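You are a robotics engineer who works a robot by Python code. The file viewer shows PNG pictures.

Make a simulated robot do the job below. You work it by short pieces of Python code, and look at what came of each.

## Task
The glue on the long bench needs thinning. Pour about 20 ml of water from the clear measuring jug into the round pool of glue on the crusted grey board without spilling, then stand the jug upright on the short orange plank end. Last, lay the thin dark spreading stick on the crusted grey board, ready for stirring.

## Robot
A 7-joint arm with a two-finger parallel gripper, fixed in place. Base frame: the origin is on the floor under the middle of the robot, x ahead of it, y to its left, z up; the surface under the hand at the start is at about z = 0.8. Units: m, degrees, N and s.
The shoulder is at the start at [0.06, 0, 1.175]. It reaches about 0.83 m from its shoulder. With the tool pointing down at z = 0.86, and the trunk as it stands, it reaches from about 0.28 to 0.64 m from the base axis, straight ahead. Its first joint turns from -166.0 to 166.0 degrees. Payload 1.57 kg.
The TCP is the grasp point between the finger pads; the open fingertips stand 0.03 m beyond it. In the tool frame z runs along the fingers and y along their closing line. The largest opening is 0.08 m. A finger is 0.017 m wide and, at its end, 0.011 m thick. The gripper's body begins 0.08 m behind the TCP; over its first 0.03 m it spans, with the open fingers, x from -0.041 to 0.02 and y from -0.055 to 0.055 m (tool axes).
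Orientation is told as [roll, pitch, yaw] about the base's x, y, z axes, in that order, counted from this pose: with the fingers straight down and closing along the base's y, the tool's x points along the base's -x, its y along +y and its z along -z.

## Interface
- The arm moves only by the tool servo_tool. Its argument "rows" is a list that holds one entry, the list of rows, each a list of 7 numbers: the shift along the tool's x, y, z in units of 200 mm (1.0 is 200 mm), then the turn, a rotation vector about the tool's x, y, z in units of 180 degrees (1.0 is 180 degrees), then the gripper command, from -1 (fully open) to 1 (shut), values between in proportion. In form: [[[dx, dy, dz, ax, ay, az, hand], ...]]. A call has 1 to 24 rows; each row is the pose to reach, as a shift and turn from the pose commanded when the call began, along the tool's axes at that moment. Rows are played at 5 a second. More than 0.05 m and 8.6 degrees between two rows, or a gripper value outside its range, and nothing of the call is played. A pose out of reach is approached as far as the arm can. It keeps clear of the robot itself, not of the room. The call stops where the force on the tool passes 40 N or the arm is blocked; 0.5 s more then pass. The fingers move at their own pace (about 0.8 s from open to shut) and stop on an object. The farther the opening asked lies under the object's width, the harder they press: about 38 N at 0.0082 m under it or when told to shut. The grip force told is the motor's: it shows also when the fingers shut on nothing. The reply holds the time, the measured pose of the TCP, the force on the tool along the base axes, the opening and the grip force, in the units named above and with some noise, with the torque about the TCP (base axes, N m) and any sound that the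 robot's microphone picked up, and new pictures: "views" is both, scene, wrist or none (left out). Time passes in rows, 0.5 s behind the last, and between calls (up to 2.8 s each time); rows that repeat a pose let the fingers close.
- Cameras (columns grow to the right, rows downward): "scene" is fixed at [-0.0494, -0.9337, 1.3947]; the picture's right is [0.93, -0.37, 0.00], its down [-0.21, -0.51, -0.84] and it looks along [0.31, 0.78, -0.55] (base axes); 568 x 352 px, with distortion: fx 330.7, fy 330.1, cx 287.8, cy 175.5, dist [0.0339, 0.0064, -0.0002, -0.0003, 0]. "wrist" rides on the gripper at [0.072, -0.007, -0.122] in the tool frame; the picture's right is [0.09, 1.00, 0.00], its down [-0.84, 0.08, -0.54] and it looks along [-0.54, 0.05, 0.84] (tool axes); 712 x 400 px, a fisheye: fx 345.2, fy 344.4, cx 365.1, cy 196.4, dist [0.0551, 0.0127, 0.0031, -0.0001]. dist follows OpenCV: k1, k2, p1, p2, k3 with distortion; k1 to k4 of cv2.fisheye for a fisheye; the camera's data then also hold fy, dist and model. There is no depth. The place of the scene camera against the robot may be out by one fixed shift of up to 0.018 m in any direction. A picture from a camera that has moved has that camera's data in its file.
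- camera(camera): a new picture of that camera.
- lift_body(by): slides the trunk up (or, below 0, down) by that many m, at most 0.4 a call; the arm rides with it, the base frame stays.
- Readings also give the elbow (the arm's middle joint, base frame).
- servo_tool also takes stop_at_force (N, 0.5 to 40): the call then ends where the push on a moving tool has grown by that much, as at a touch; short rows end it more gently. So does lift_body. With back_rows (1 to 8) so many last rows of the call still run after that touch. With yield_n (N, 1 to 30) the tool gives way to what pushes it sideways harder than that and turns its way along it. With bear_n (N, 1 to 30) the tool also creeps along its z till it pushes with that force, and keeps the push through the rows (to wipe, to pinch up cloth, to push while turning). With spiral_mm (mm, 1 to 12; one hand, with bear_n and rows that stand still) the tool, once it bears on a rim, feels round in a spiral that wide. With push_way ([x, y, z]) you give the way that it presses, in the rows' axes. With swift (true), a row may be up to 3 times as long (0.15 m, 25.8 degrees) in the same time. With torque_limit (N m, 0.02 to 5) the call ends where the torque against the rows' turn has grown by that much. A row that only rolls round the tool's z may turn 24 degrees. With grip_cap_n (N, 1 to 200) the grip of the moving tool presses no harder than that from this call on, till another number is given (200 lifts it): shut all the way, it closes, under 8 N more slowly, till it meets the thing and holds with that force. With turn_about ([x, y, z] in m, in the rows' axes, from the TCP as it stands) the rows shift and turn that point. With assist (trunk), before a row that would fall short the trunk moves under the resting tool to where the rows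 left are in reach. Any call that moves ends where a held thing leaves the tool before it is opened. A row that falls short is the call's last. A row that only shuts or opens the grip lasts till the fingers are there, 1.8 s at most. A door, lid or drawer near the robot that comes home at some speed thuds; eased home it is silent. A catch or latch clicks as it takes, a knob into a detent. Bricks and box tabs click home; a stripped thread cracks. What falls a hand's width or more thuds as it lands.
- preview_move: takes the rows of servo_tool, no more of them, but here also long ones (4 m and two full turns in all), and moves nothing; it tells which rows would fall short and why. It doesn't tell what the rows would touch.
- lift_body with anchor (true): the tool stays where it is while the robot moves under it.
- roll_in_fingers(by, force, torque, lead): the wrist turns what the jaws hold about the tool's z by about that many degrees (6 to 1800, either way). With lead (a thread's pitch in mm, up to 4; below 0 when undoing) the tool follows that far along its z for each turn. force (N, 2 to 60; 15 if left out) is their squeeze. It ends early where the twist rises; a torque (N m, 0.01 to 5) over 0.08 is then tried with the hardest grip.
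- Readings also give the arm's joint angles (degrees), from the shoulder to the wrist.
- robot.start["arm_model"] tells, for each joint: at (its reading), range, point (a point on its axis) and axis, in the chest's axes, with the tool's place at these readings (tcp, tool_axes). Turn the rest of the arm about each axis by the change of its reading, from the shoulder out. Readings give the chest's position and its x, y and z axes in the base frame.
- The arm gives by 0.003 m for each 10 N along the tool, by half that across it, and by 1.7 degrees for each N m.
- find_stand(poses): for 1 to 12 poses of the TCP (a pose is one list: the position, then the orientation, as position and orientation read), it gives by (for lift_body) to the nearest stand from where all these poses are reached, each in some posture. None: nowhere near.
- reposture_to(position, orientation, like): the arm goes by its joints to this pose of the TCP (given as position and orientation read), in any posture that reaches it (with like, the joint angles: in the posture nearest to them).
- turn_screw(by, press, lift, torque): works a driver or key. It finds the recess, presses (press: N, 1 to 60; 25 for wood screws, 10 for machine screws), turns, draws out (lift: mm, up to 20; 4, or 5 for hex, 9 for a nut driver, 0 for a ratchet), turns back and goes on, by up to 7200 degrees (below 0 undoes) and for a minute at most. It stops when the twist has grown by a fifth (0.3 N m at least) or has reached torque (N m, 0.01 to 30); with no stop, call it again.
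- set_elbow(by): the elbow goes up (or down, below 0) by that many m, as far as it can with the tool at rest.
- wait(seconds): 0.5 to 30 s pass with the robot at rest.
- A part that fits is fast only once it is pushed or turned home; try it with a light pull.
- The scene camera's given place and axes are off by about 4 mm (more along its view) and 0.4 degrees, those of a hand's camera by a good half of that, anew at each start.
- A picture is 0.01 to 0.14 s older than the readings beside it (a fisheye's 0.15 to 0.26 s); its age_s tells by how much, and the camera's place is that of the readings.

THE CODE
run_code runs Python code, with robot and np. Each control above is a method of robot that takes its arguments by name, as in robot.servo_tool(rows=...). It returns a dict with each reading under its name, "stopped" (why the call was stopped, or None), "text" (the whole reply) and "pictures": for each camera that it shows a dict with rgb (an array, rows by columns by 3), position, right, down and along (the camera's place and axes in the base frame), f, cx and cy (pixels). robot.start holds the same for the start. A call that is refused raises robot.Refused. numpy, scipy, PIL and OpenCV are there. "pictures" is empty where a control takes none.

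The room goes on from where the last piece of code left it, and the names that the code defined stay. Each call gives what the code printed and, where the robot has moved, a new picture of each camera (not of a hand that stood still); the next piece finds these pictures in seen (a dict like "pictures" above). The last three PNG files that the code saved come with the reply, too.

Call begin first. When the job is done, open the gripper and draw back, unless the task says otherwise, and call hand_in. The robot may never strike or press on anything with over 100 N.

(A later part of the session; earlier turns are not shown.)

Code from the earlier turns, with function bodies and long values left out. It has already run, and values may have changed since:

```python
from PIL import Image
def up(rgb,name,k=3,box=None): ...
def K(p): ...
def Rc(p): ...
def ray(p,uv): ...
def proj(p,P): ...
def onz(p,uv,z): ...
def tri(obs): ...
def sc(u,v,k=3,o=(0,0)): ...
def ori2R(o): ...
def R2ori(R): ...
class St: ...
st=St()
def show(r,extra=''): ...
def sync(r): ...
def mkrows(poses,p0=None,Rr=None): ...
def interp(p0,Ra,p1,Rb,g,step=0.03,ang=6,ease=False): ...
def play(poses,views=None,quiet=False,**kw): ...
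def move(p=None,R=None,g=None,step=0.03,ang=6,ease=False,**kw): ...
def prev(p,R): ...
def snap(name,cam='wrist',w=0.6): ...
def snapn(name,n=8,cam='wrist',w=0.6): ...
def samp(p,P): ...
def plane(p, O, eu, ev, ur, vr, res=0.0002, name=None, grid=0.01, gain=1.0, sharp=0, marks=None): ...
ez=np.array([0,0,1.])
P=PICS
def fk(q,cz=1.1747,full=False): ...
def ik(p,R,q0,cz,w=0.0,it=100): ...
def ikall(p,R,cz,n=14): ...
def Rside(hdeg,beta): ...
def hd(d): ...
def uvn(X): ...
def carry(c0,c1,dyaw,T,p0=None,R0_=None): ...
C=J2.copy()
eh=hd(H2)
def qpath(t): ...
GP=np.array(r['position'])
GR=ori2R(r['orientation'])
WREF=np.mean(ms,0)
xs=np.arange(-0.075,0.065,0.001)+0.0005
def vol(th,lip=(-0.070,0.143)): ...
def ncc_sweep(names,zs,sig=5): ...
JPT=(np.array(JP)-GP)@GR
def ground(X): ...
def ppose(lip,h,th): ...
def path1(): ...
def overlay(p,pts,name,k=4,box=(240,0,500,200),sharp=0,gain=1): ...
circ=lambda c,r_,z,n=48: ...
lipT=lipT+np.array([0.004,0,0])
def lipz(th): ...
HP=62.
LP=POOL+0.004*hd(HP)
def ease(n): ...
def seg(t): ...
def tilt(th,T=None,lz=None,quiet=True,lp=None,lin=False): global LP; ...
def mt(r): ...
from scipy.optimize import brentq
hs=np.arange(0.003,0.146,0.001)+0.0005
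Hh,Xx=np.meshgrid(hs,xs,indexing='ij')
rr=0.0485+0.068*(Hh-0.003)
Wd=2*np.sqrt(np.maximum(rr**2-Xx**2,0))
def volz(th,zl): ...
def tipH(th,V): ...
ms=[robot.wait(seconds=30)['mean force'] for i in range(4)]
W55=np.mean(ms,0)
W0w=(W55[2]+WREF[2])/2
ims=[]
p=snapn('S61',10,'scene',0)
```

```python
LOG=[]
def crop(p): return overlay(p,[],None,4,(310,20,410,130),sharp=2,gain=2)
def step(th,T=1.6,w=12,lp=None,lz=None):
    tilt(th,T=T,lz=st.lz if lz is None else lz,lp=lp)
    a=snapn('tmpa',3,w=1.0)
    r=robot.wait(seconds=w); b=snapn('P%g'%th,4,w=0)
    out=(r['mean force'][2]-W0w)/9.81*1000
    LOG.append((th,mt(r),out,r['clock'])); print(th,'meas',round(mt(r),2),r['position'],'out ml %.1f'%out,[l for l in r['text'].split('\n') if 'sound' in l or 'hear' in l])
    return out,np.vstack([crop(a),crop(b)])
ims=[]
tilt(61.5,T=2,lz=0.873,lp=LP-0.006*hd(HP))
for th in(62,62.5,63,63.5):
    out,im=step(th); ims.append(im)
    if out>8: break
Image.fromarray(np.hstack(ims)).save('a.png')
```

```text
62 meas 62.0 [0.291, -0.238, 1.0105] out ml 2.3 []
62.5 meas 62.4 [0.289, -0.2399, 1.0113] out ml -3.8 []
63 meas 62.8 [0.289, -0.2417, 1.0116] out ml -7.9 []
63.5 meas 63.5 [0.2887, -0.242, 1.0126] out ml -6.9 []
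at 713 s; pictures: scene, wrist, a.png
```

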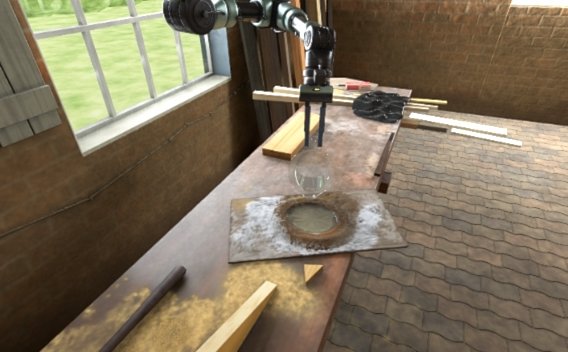

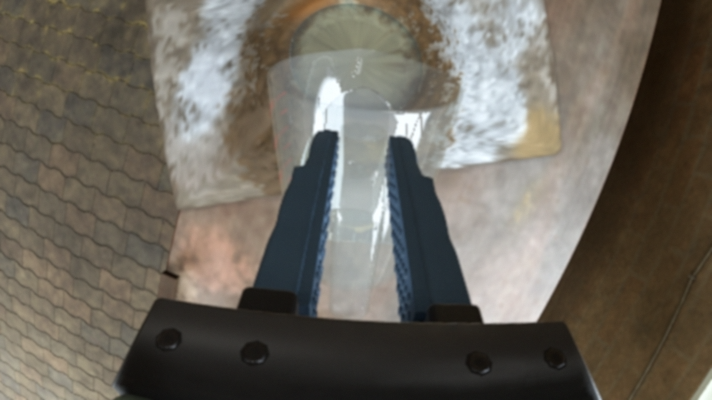

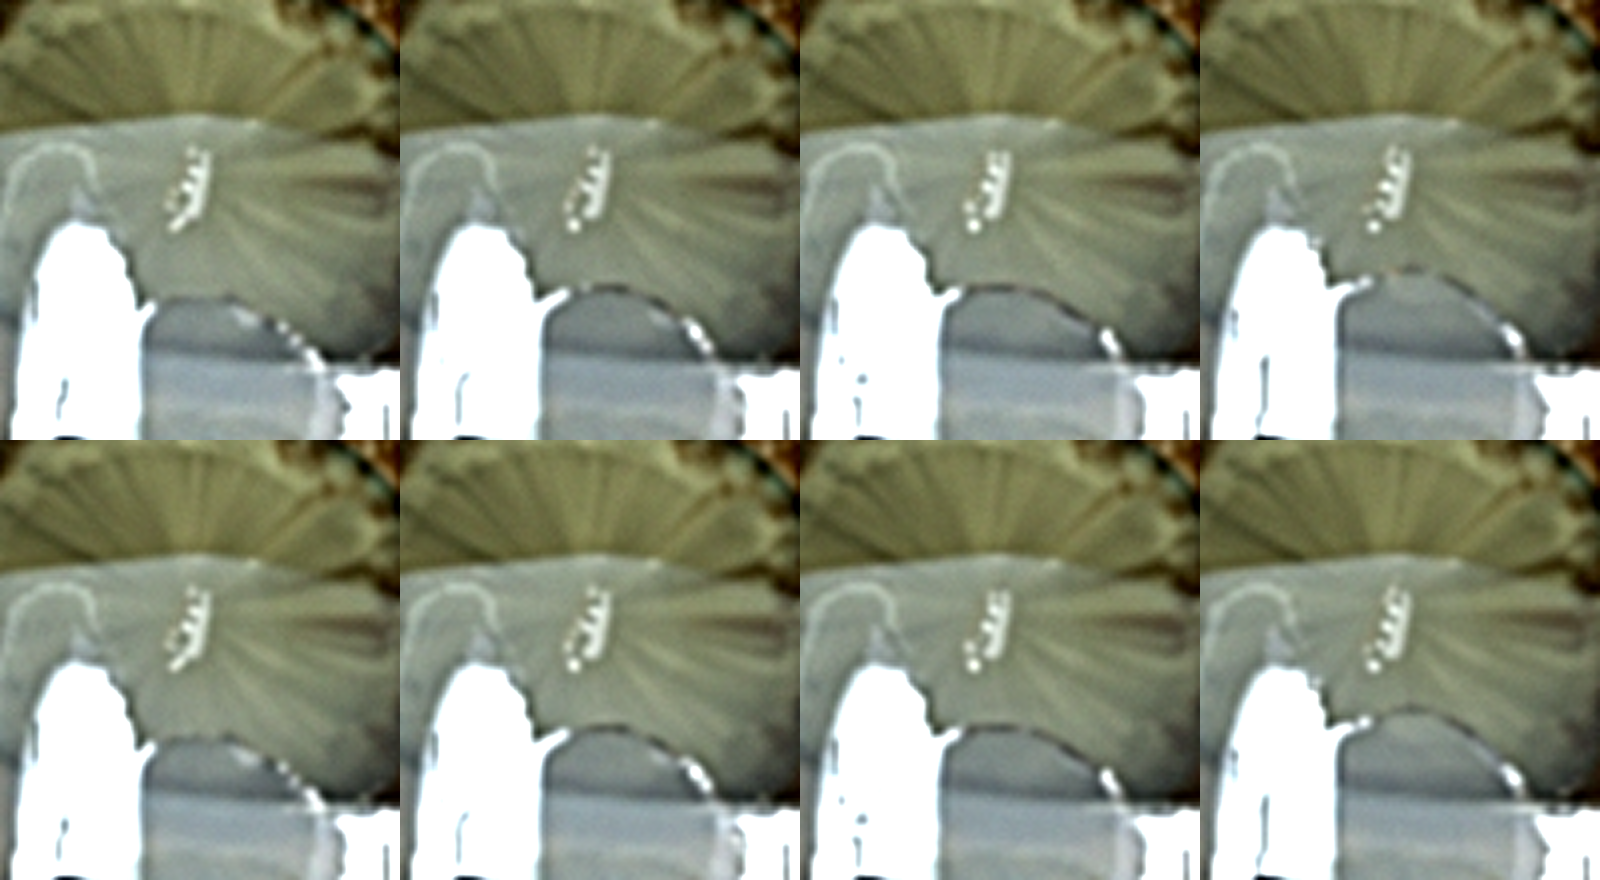

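```python
ims=[]
for th in(64,64.5,65):
    out,im=step(th,w=20); ims.append(im)
    if out>6: break
Image.fromarray(np.hstack(ims)).save('a.png')
```

```text
64 meas 63.8 [0.2874, -0.2434, 1.0123] out ml -5.9 []
64.5 meas 64.3 [0.2884, -0.2457, 1.0137] out ml -2.8 []
65 meas 65.0 [0.2876, -0.2461, 1.0148] out ml 16.6 []
at 785 s; pictures: scene, wrist, a.png
```

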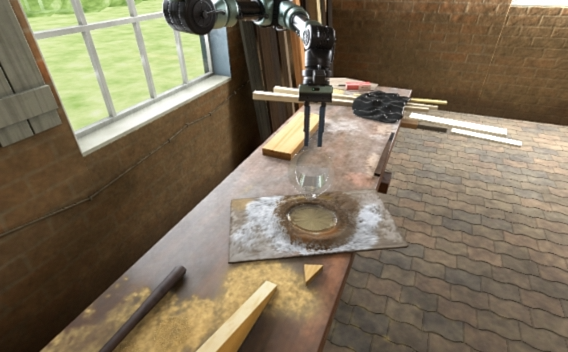

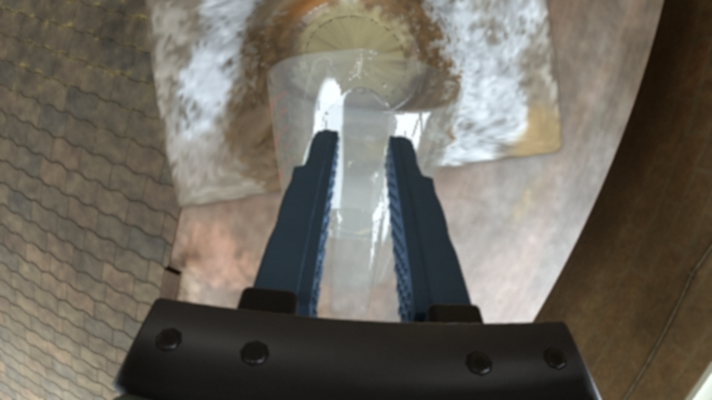

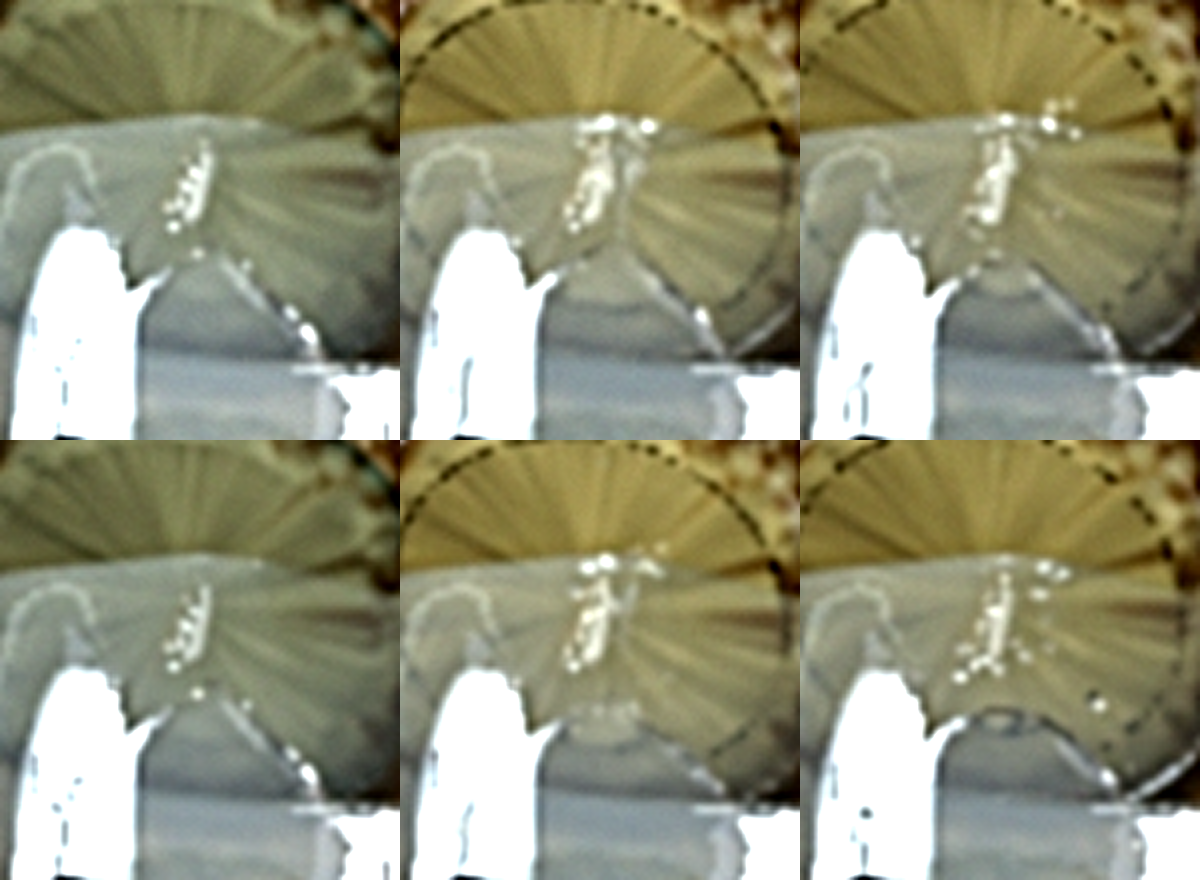

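```python
tilt(61,T=1.6,lz=0.877)
ms=[robot.wait(seconds=30)['mean force'] for i in range(6)]
print(np.array(ms)[:,2],np.mean(ms,0),'out ml',(np.mean(ms,0)[2]-W0w)/9.81*1000)
p=snapn('Q61',8,w=0); overlay(p,[],'a.png',5,(250,0,480,170),sharp=2,gain=1.3);
p=snapn('SQ61',10,'scene',0); up(np.hstack([P['S61']['rgb'][130:260,250:380],p['rgb'][130:260,250:380]]),'b.png',7)
```

```text
[-3.29 -3.31 -3.32 -3.3  -3.33 -3.33] [ 0.0083 -0.0017 -3.3133] out ml 21.321780496092494
at 967 s; pictures: scene, wrist, a.png, b.png
```

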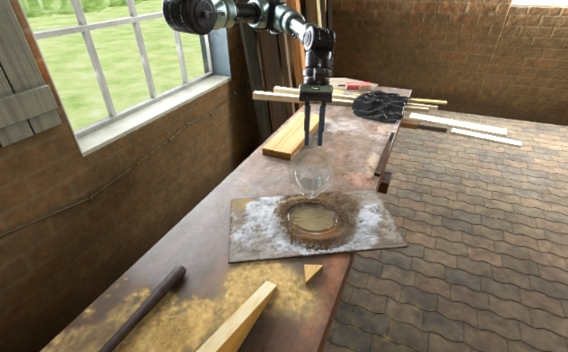

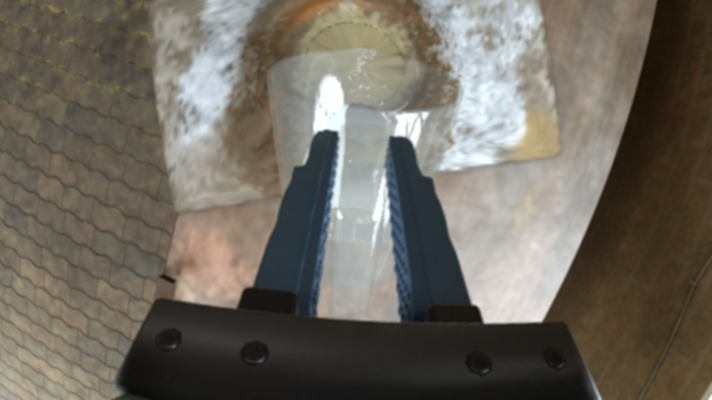

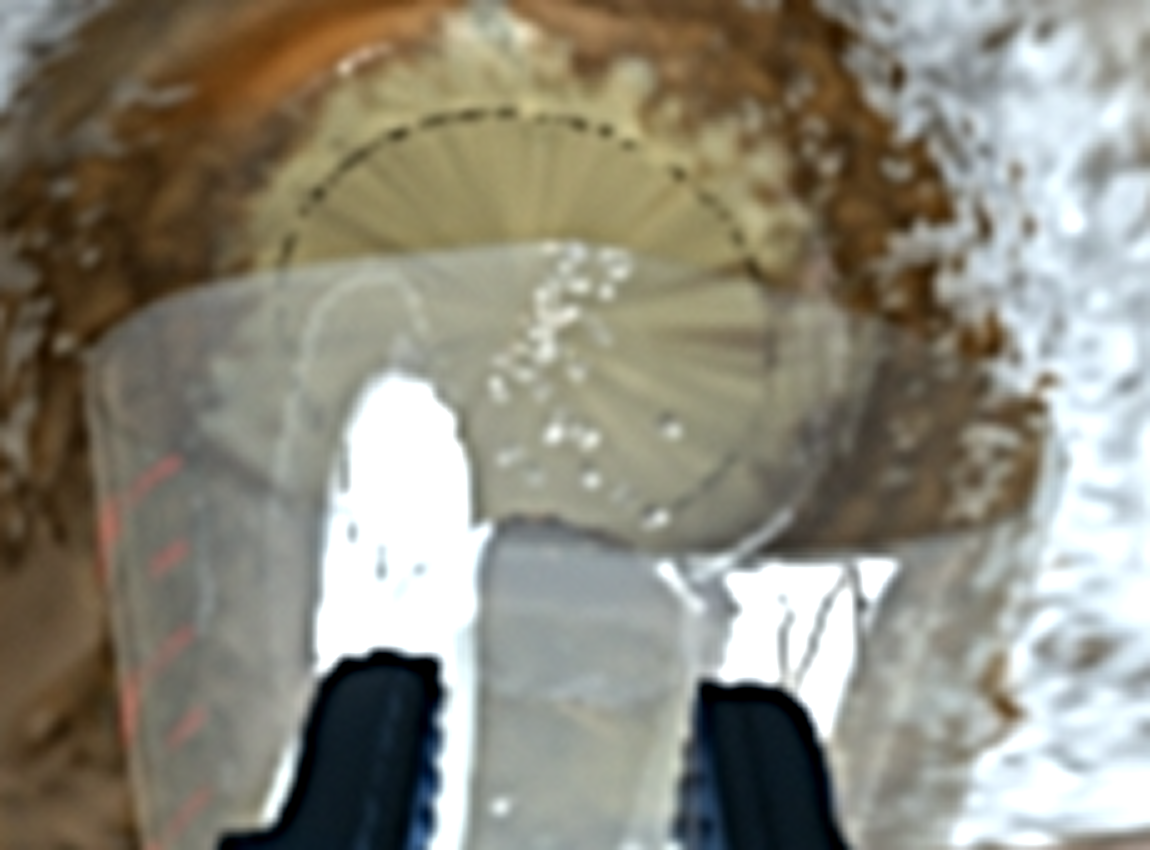

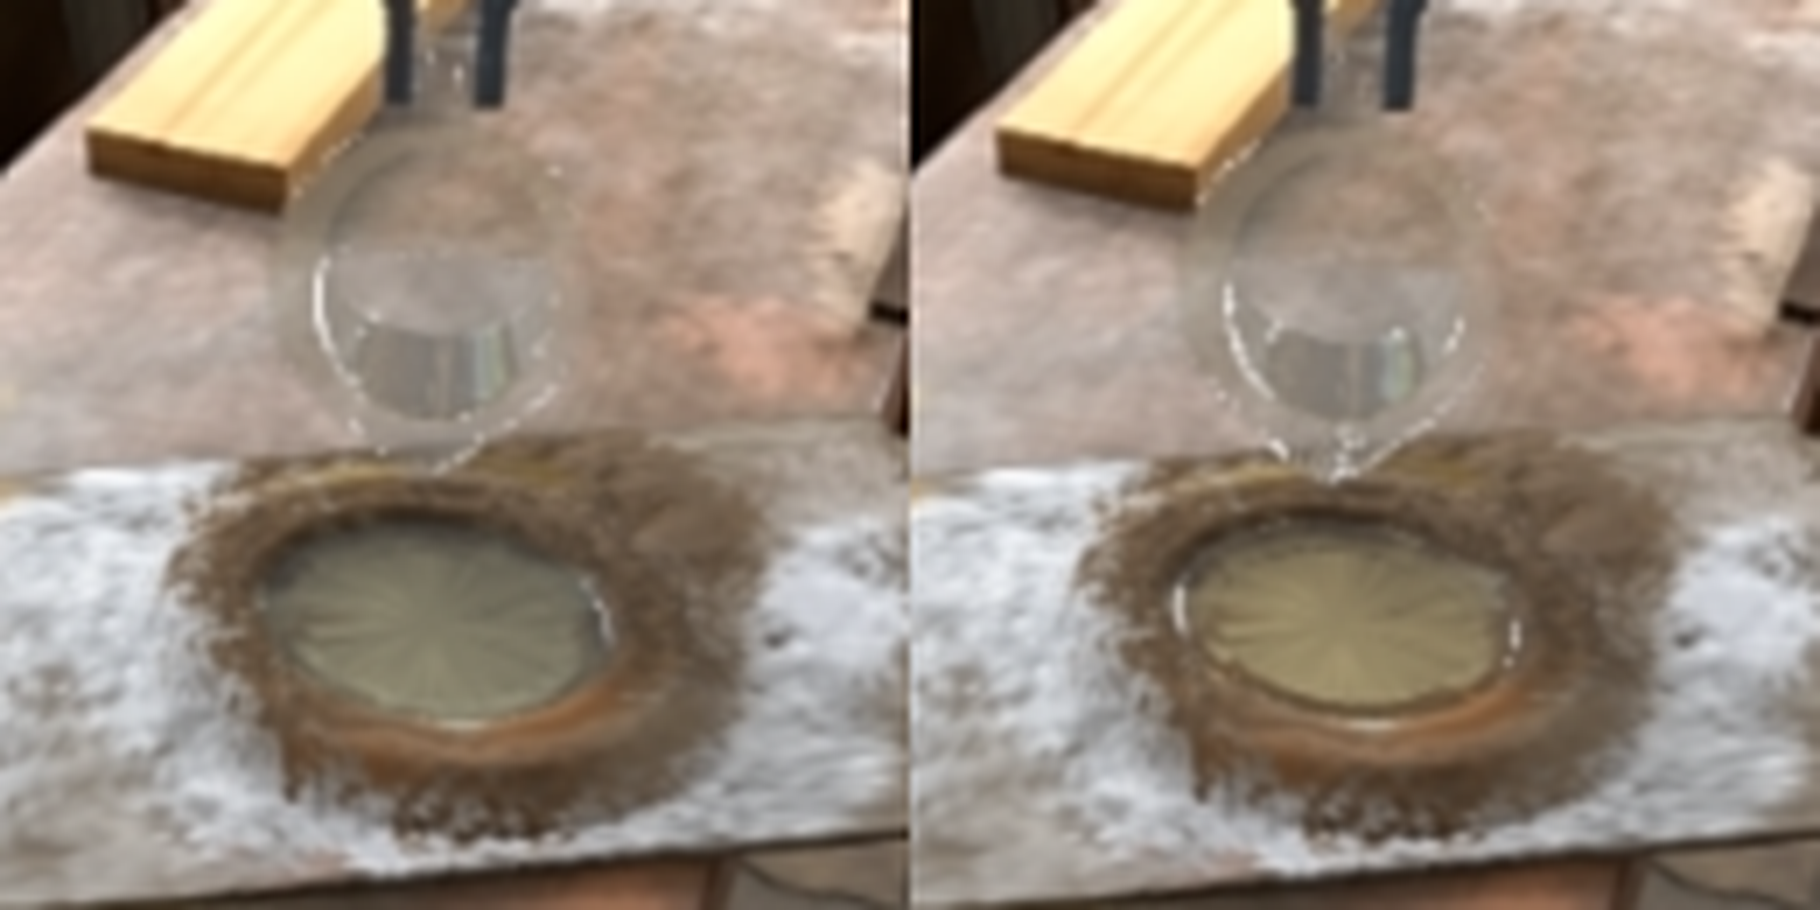

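```python
tilt(55,T=2.4); tilt(40,T=4,lz=lipz(40)+0.01,quiet=False)
e1=hd(44.6); e2=hd(134.6); PC=np.array([0.408,0.159,0])
im1=plane(P['W20'],PC+0.83*ez,e1,e2,(-0.22,0.22),(-0.09,0.09),0.0004,None,grid=0.02)
im2=plane(P['W6'],PC+0.83*ez,e1,e2,(-0.22,0.22),(-0.09,0.09),0.0004,None,grid=0.02)
im3=plane(P['W4'],PC+0.83*ez,e1,e2,(-0.22,0.22),(-0.09,0.09),0.0004,None,grid=0.02)
Image.fromarray(np.vstack([im1,im2,im3])).save('a.png')
baseT=GR.T@(C+0.8*ez-GP); print(baseT)
def bpose(b,h,th=0):
    R=Rside(h,4+th); return (np.array(b)-R@baseT,R,1)
for H3 in(115,130,145):
    q=np.array(st.last['joint angles']); b0=st.p+st.R@baseT; b1=PC-0.03*e1+0.89*ez
    for t in np.linspace(0,1,11):
        p_,R_,_=bpose(b0+(b1-b0)*t,HP+(H3-HP)*t,40*max(0,1-2*t))
        q,e,pts=ik(p_,R_,q,1.272)
        if round(t*10)%2==0: print(H3,round(t,1),np.round(q),round(e,4),'elb',np.round(pts[3],2),'wr',np.round(pts[5],2))
    for dp in(-0.06*ez,-0.06*ez+0.08*hd(H3)):
        q,e,pts=ik(p_+dp,R_,q,1.272); print('    ',np.round(q),round(e,4),'elb',np.round(pts[3],2),'wr',np.round(pts[5],2))
```

```text
t 974.2 pos [0.3133, -0.1991, 1.0473] ori [0.4, 45.7, 61.9] F [-0.4, -0.6, -2.5] T [0.1, -0.04, -0.03] gap 0.0219 gf 38.0 q [-53.3, 74.0, 94.5, 122.7, 69.6, 65.9, 55.2] elb [0.256, 0.2153, 1.1889] chest 1.272  
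[-0.1232 -0.0027  0.1051]
115 0.0 [-53.  74.  94. 123.  69.  66.  55.] 0.0 elb [0.26 0.21 1.19] wr [ 0.39 -0.06  1.21]
115 0.2 [-78.  65.  97. 115.  57.  75.  76.] 0.0 elb [0.15 0.26 1.14] wr [0.4  0.1  1.15]
115 0.4 [-92.  58.  98.  98.  45.  88.  92.] 0.0 elb [0.08 0.25 1.11] wr [0.38 0.23 1.08]
115 0.6 [-99.  55.  96.  84.  39.  96.  99.] 0.0 elb [0.05 0.25 1.1 ] wr [0.34 0.33 1.04]
115 0.8 [-104.   56.   94.   78.   38.   97.  101.] 0.0 elb [0.03 0.25 1.1 ] wr [0.29 0.38 1.04]
115 1.0 [-107.   57.   91.   71.   36.   96.  102.] 0.0 elb [0.02 0.25 1.11] wr [0.25 0.43 1.04]
     [-101.   53.   92.   58.   39.  100.  111.] 0.0 elb [0.04 0.24 1.09] wr [0.25 0.43 0.98]
     [-84.  62. 104.  20.  21. 115. 128.] 0.0216 elb [0.12 0.26 1.13] wr [0.21 0.5  0.98]
130 0.0 [-53.  74.  94. 123.  69.  66.  55.] 0.0 elb [0.26 0.21 1.19] wr [ 0.39 -0.06  1.21]
130 0.2 [-81.  64.  98. 117.  58.  73.  74.] 0.0 elb [0.13 0.26 1.14] wr [0.39 0.1  1.15]
130 0.4 [-100.   56.  100.  103.   47.   84.   90.] 0.0 elb [0.05 0.25 1.1 ] wr [0.35 0.24 1.08]
130 0.6 [-111.   53.  101.   93.   41.   89.   97.] 0.0 elb [0.   0.23 1.09] wr [0.29 0.32 1.04]
130 0.8 [-120.   54.  100.   92.   41.   86.   97.] 0.0 elb [-0.03  0.22  1.09] wr [0.23 0.36 1.04]
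130 1.0 [-128.   53.   99.   91.   40.   81.   96.] 0.0 elb [-0.06  0.21  1.09] wr [0.18 0.38 1.04]
     [-125.   49.  101.   80.   43.   84.  104.] 0.0 elb [-0.04  0.2   1.07] wr [0.18 0.38 0.98]
     [-122.   53.   96.   66.   39.   97.  110.] 0.0 elb [-0.04  0.22  1.09] wr [0.13 0.44 0.98]
145 0.0 [-53.  74.  94. 123.  69.  66.  55.] 0.0 elb [0.26 0.21 1.19] wr [ 0.39 -0.06  1.21]
145 0.2 [-83.  64.  99. 120.  59.  70.  72.] 0.0 elb [0.12 0.26 1.14] wr [0.38 0.1  1.15]
145 0.4 [-107.   56.  104.  109.   49.   79.   88.] 0.0 elb [0.02 0.24 1.1 ] wr [0.32 0.24 1.08]
145 0.6 [-124.   52.  107.  102.   44.   82.   95.] 0.0 elb [-0.04  0.21  1.08] wr [0.24 0.3  1.04]
145 0.8 [-137.   52.  108.  105.   44.   75.   94.] 0.0 elb [-0.09  0.18  1.08] wr [0.17 0.32 1.04]
145 1.0 [-148.   52.  110.  108.   45.   66.   93.] 0.0 elb [-0.12  0.14  1.08] wr [0.12 0.32 1.04]
     [-147.   47.  114.   98.   47.   70.  101.] 0.0 elb [-0.1   0.14  1.06] wr [0.12 0.32 0.98]
     [-149.   51.  109.   89.   42.   81.  105.] 0.0 elb [-0.12  0.14  1.08] wr [0.06 0.37 0.98]
at 974 s; pictures: scene, wrist, a.png
```

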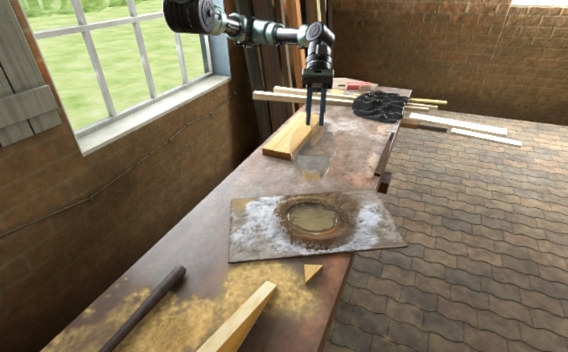

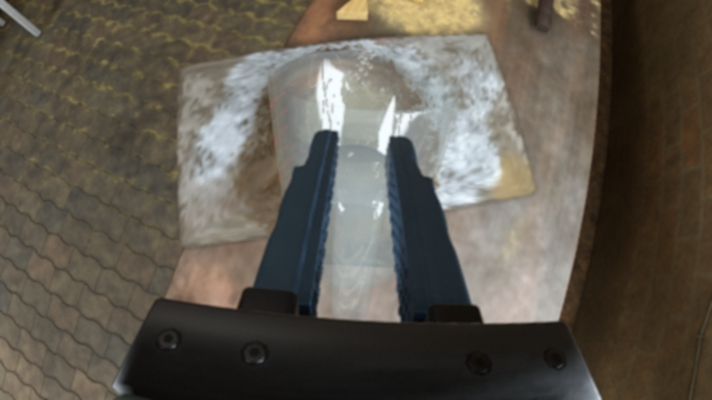

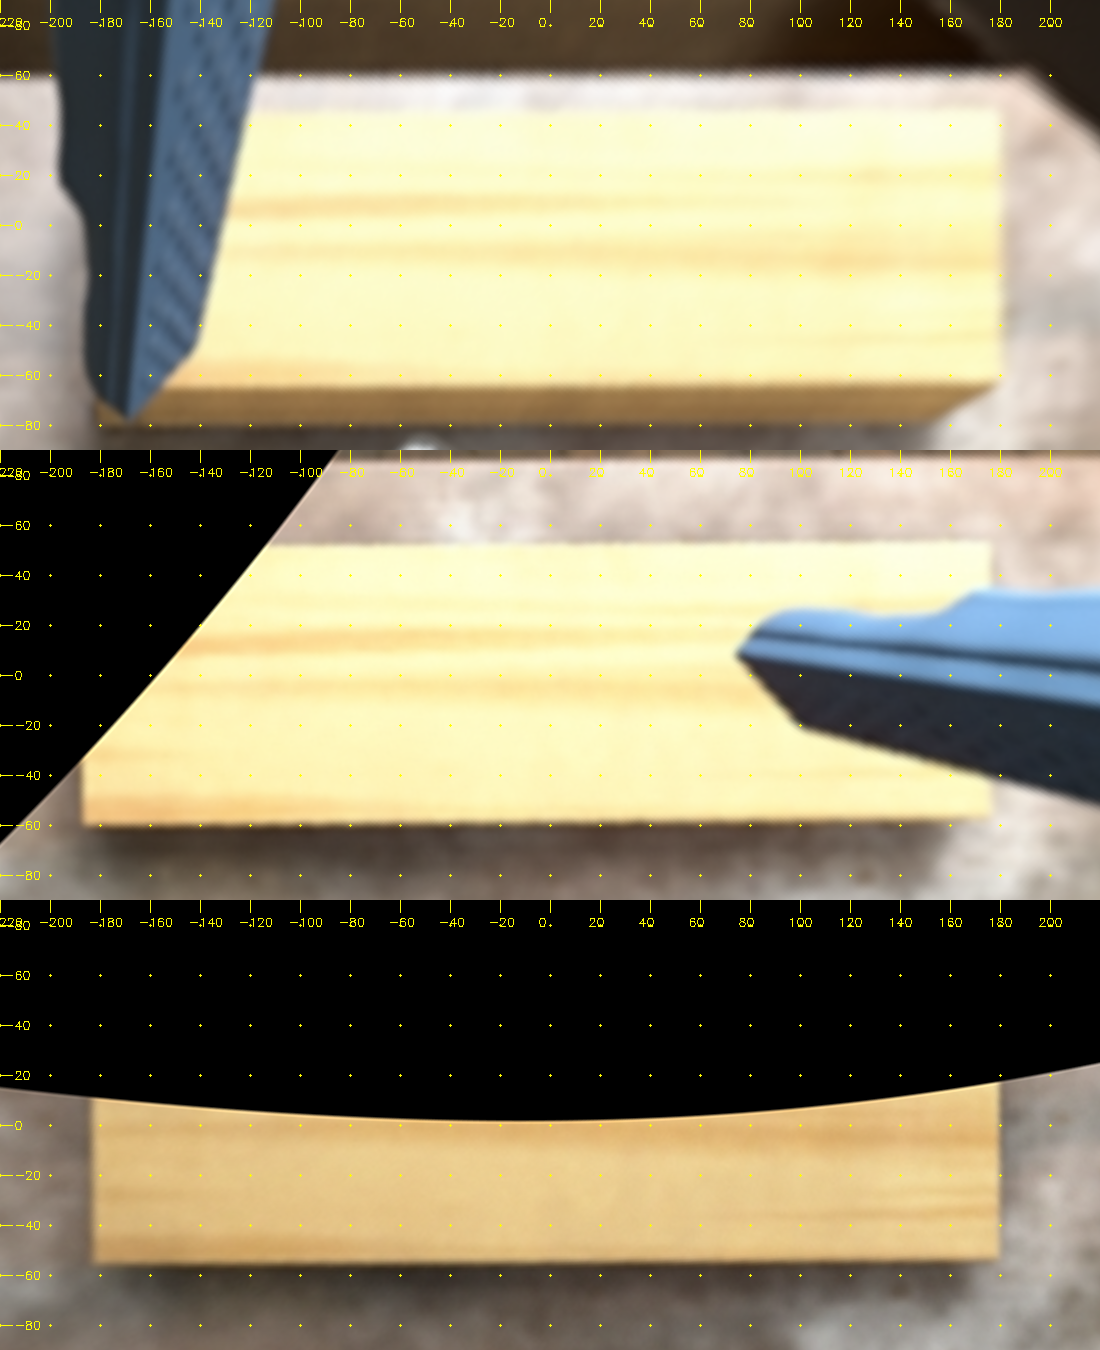

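```python
H3=134.6; B3=PC-0.02*e1-0.004*e2
b0=st.p+st.R@baseT; bm=np.array([0.385,-0.08,0.89]); b1=B3+0.88*ez; print(b0)
ps1=[bpose(b0+(bm-b0)*t,HP+(88-HP)*t,40*(1-t)) for t in ease(24)]
ps2=[bpose(bm+(b1-bm)*t,88+(H3-88)*t,0) for t in ease(24)]
print([round((p_+JPT@R_.T)[:,2].min(),3) for p_,R_,_ in (ps1+ps2)[::4]])
print(robot.preview_move(rows=[mkrows((ps1+ps2)[1::2])])['text'])
r=play(ps1)
if not r['bad']:
    robot.wait(seconds=1); r=play(ps2)
p=snapn('W30',6,w=2)
up(np.hstack([P[k]['rgb'][20:330,250:480] for k in('W24','Wref','W30')]),'a.png',2.6)
p=snapn('S30',8,'scene',0); up(p['rgb'],'b.png',8,(230,60,370,180))
```

```text
[ 0.3192 -0.193   0.8883]
[np.float64(0.856), np.float64(0.859), np.float64(0.866), np.float64(0.874), np.float64(0.883), np.float64(0.889), np.float64(0.89), np.float64(0.889), np.float64(0.887), np.float64(0.884), np.float64(0.882), np.float64(0.88)]
every row is in reach
 t 979.5 pos [0.3857, 0.017, 1.0164] ori [-0.2, 85.4, 87.3] F [0.5, -0.3, -2.8] T [0.3, 0.02, -0.01] gap 0.0219 gf 38.1 q [-87.8, 51.2, 94.5, 86.9, 43.4, 89.5, 95.5] elb [0.0981, 0.2334, 1.0802] chest 1.272  
 t 985.4 pos [0.3286, 0.2101, 1.0094] ori [-0.1, 85.5, 134.3] F [-0.2, 0.0, -3.6] T [0.2, 0.19, -0.02] gap 0.0219 gf 38.1 q [-131.0, 48.3, 98.1, 92.4, 45.7, 79.3, 93.7] elb [-0.0611, 0.187, 1.0707] chest 1.272
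at 987 s; pictures: scene, wrist, a.png, b.png
```

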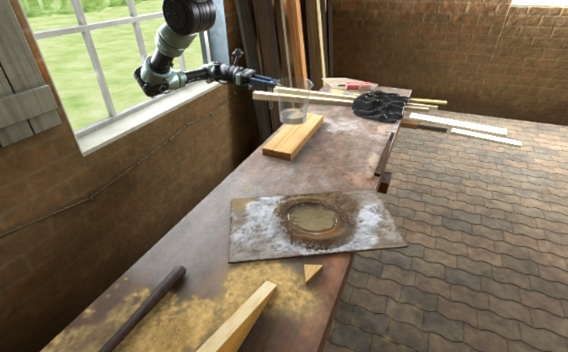

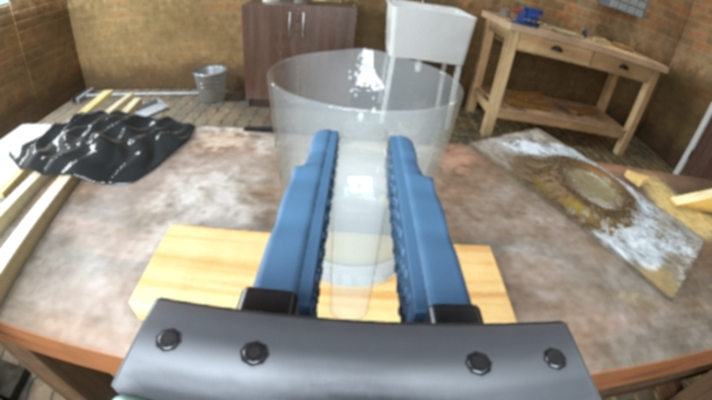

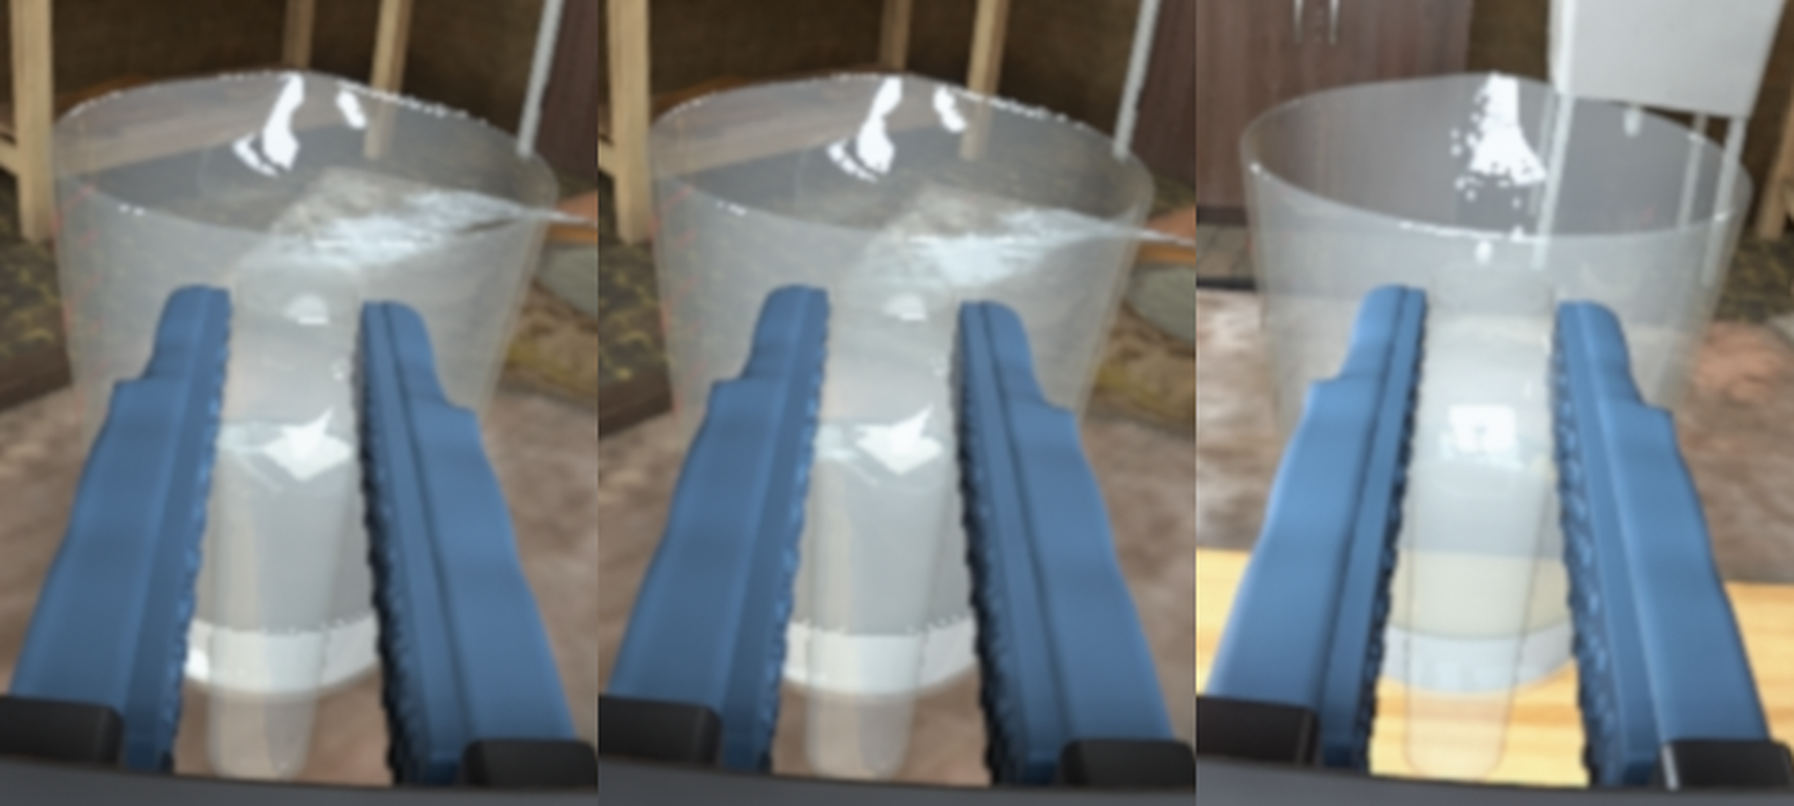

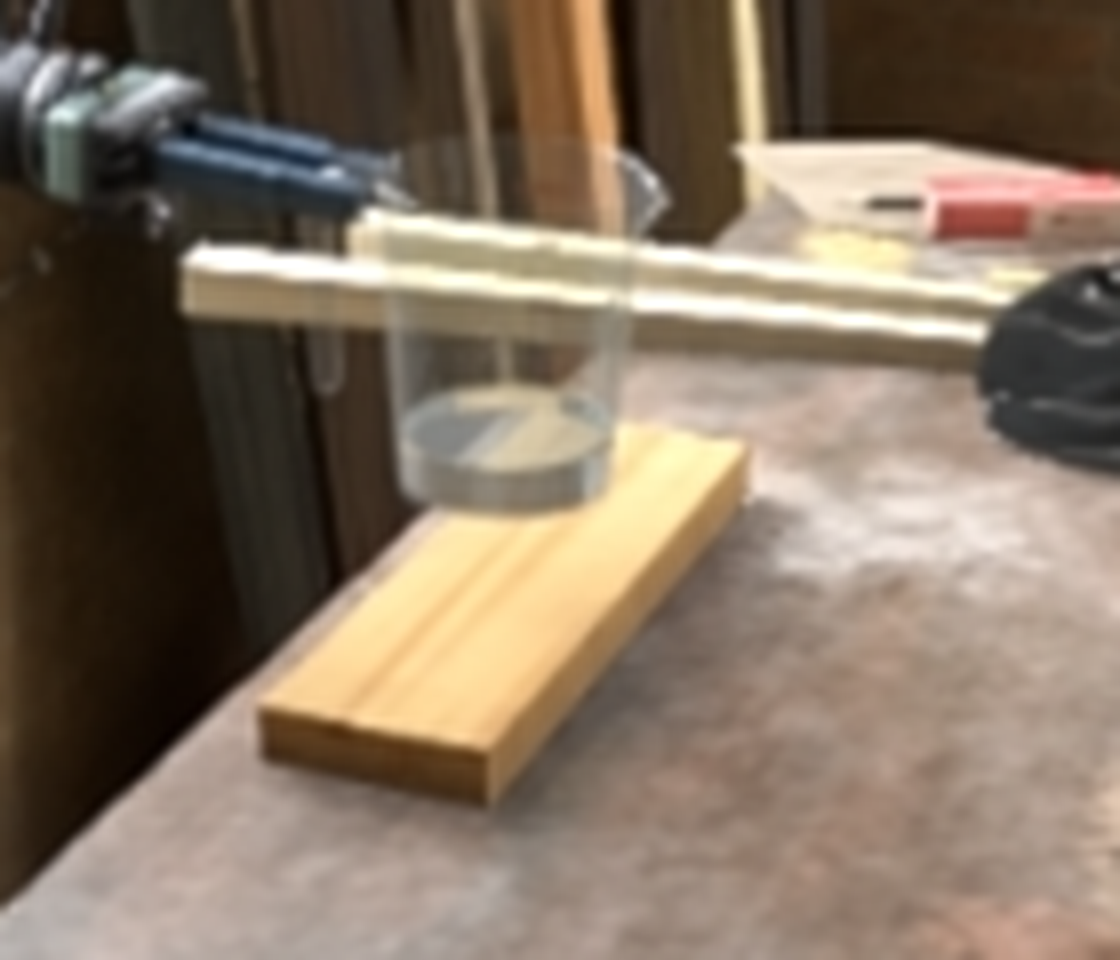

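```python
p_,R_,_=bpose(B3+0.84*ez,H3,-0.3)
move(p_,R_,step=0.008,ease=True)
ms=[robot.wait(seconds=30)['mean force'] for i in range(3)]; print(ms,(np.mean(ms,0)[2]-W0w)/9.81*1000)
p=snapn('W31',6,w=0)
plane(p,B3+0.829*ez,-e1,-e2,(-0.2,0.22),(-0.1,0.1),0.0003,'a.png',grid=0.01);
p=snapn('S31',8,'scene',0); up(p['rgb'],'b.png',8,(230,60,370,180))
```

```text
t 989.5 pos [0.3275, 0.2117, 0.9675] ori [-5.1, 86.0, 129.1] F [-0.1, 0.3, -2.8] T [0.23, 0.2, -0.01] gap 0.0219 gf 38.1 q [-129.3, 45.3, 99.3, 84.8, 47.0, 81.6, 100.2] elb [-0.0493, 0.1816, 1.0564] chest 1.272  
[[0.0, -0.01, -3.35], [-0.05, -0.01, -3.36], [0.04, 0.02, -3.28]] 19.622833843017318
at 1079 s; pictures: scene, wrist, a.png, b.png
```

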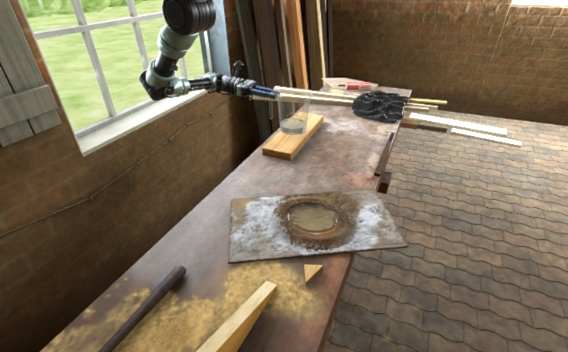

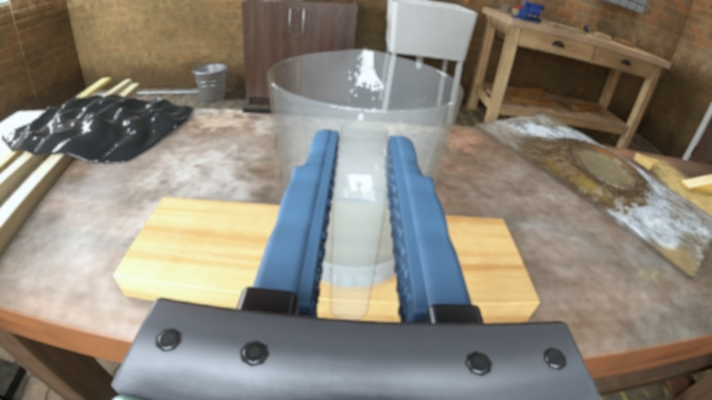

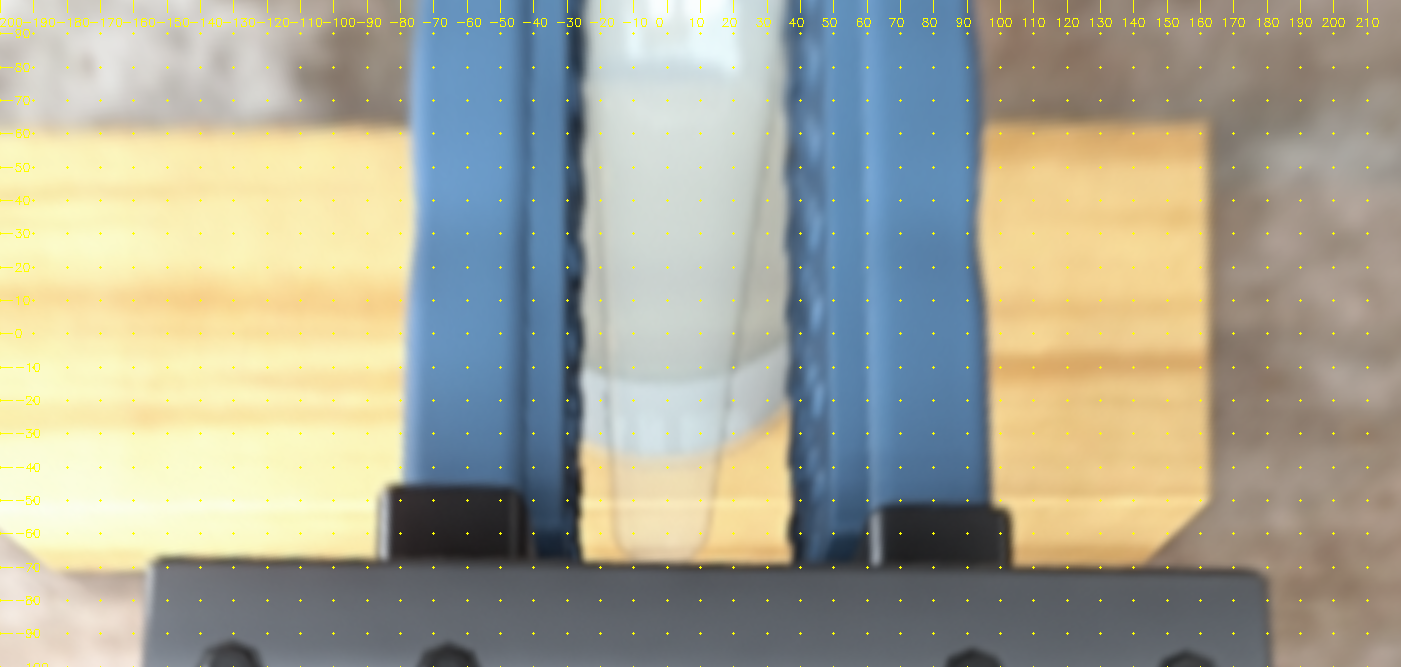

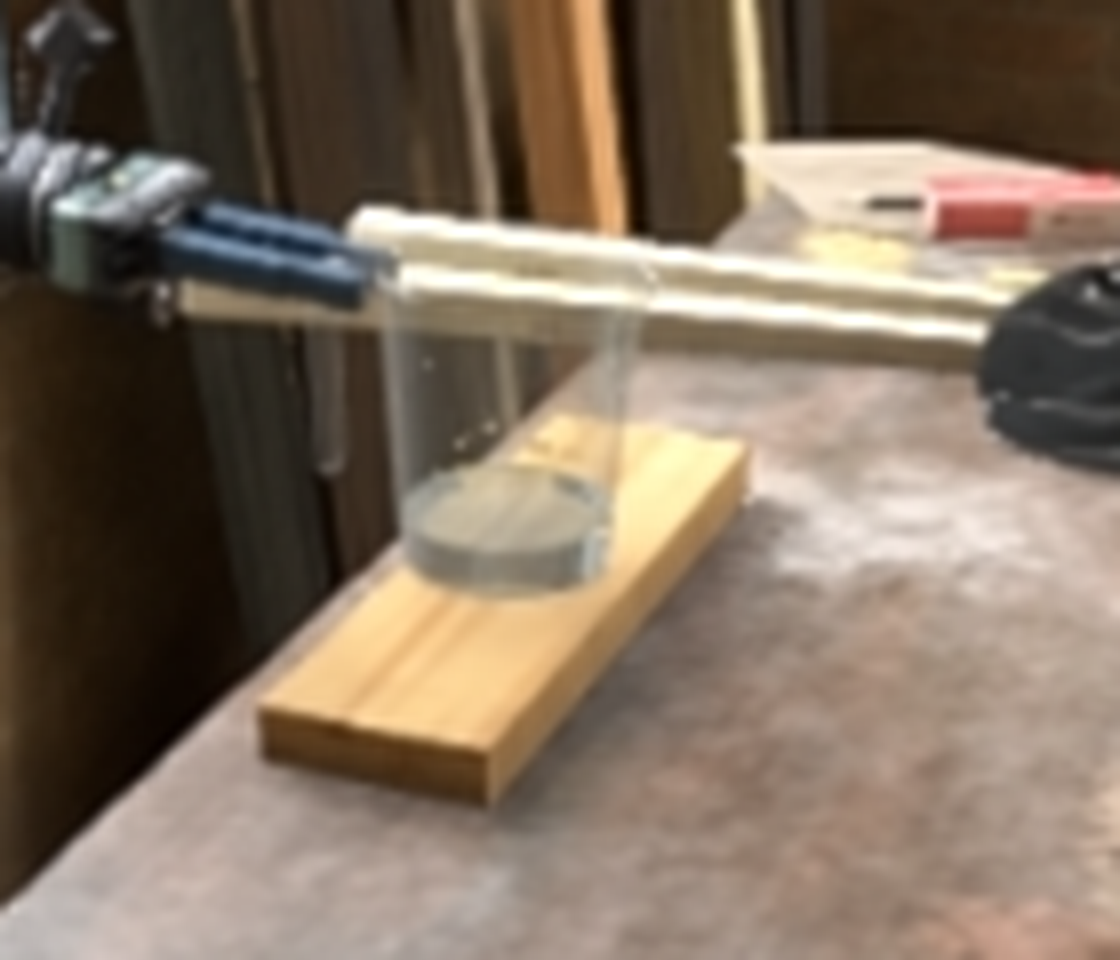

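```python
move(st.p-0.003*e2-0.005*ez,step=0.002,ease=True,quiet=True)
for i in range(14):
    move(st.p-0.001*ez,quiet=True)
    r=robot.wait(seconds=1.5); print(r['position'],r['mean force'],r['wrist_torque'])
    if r['mean force'][2]>-0.9: break
```

```text
[0.3303, 0.208, 0.9627] [-0.13, 0.16, -3.3] [0.22, 0.23, -0.02]
[0.3324, 0.2091, 0.9616] [-0.01, -0.07, -3.37] [0.24, 0.23, -0.03]
[0.331, 0.2084, 0.9608] [-0.06, 0.01, -3.32] [0.24, 0.18, 0.0]
[0.3322, 0.2073, 0.96] [-0.14, 0.17, -2.08] [0.12, 0.12, -0.02]
[0.3321, 0.2076, 0.9596] [-0.3, 0.71, -1.09] [0.03, 0.11, -0.01]
[0.3314, 0.2081, 0.9587] [-0.4, 1.09, 1.85] [-0.16, -0.03, 0.06]
at 1092 s; pictures: scene, wrist
```

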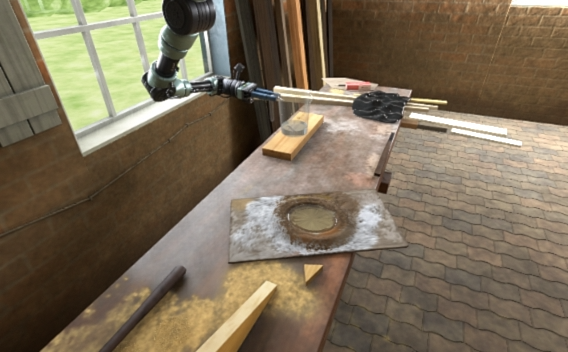

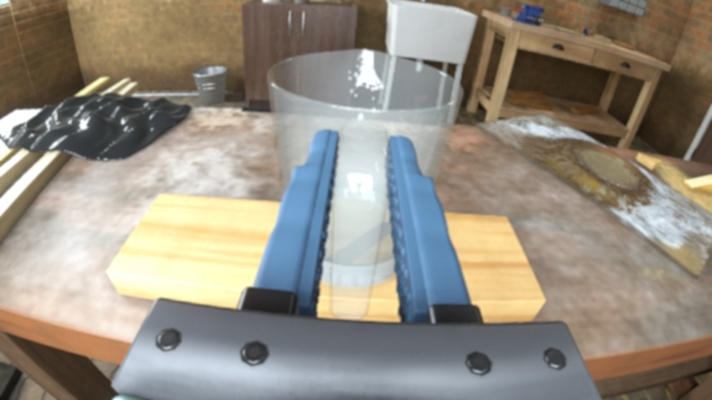

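```python
play([(st.p,st.R,g) for g in(0.7,0.55,0.48,0.42,0.35,0.2,0,-0.4,-0.4,-0.4)])
robot.wait(seconds=1)
move(st.p-0.065*st.R[:,2],ease=True,step=0.012)
p=snapn('W32',5); plane(p,B3+0.831*ez,-e1,-e2,(-0.1,0.1),(-0.1,0.1),0.00025,'a.png',grid=0.01);
move(st.p+0.13*ez,Rside(H3-4,25),ease=True,g=-1)
p=snapn('W33',5); up(p['rgb'],'b.png',2)
p=snapn('S33',8,'scene',0); up(p['rgb'],'c.png',8,(230,60,370,180))
```

```text
t 1095.3 pos [0.3314, 0.208, 0.9589] ori [-3.6, 86.9, 130.7] F [-0.1, 0.2, -1.0] T [0.01, 0.03, 0.02] gap 0.0557 gf 0.1 q [-128.6, 44.2, 99.4, 82.9, 47.1, 82.0, 101.5] elb [-0.0431, 0.1795, 1.0523] chest 1.272  
 t 1098.5 pos [0.2855, 0.2552, 0.9627] ori [-6.2, 86.1, 128.1] F [-0.8, 0.5, -0.1] T [-0.01, 0.0, 0.01] gap 0.0557 gf 0.0 q [-128.0, 48.2, 95.5, 74.7, 44.2, 90.7, 104.7] elb [-0.0528, 0.1911, 1.0676] chest 1.272  
 t 1100.9 pos [0.2868, 0.2547, 1.0935] ori [-0.5, 64.9, 130.0] F [0.6, 0.0, -0.3] T [0.01, 0.01, 0.0] gap 0.0797 gf 0.0 q [-128.9, 68.8, 87.4, 101.1, 46.9, 82.8, 79.7] elb [-0.0967, 0.2368, 1.1609] chest 1.272
at 1102 s; pictures: scene, wrist, a.png, b.png, c.png
```

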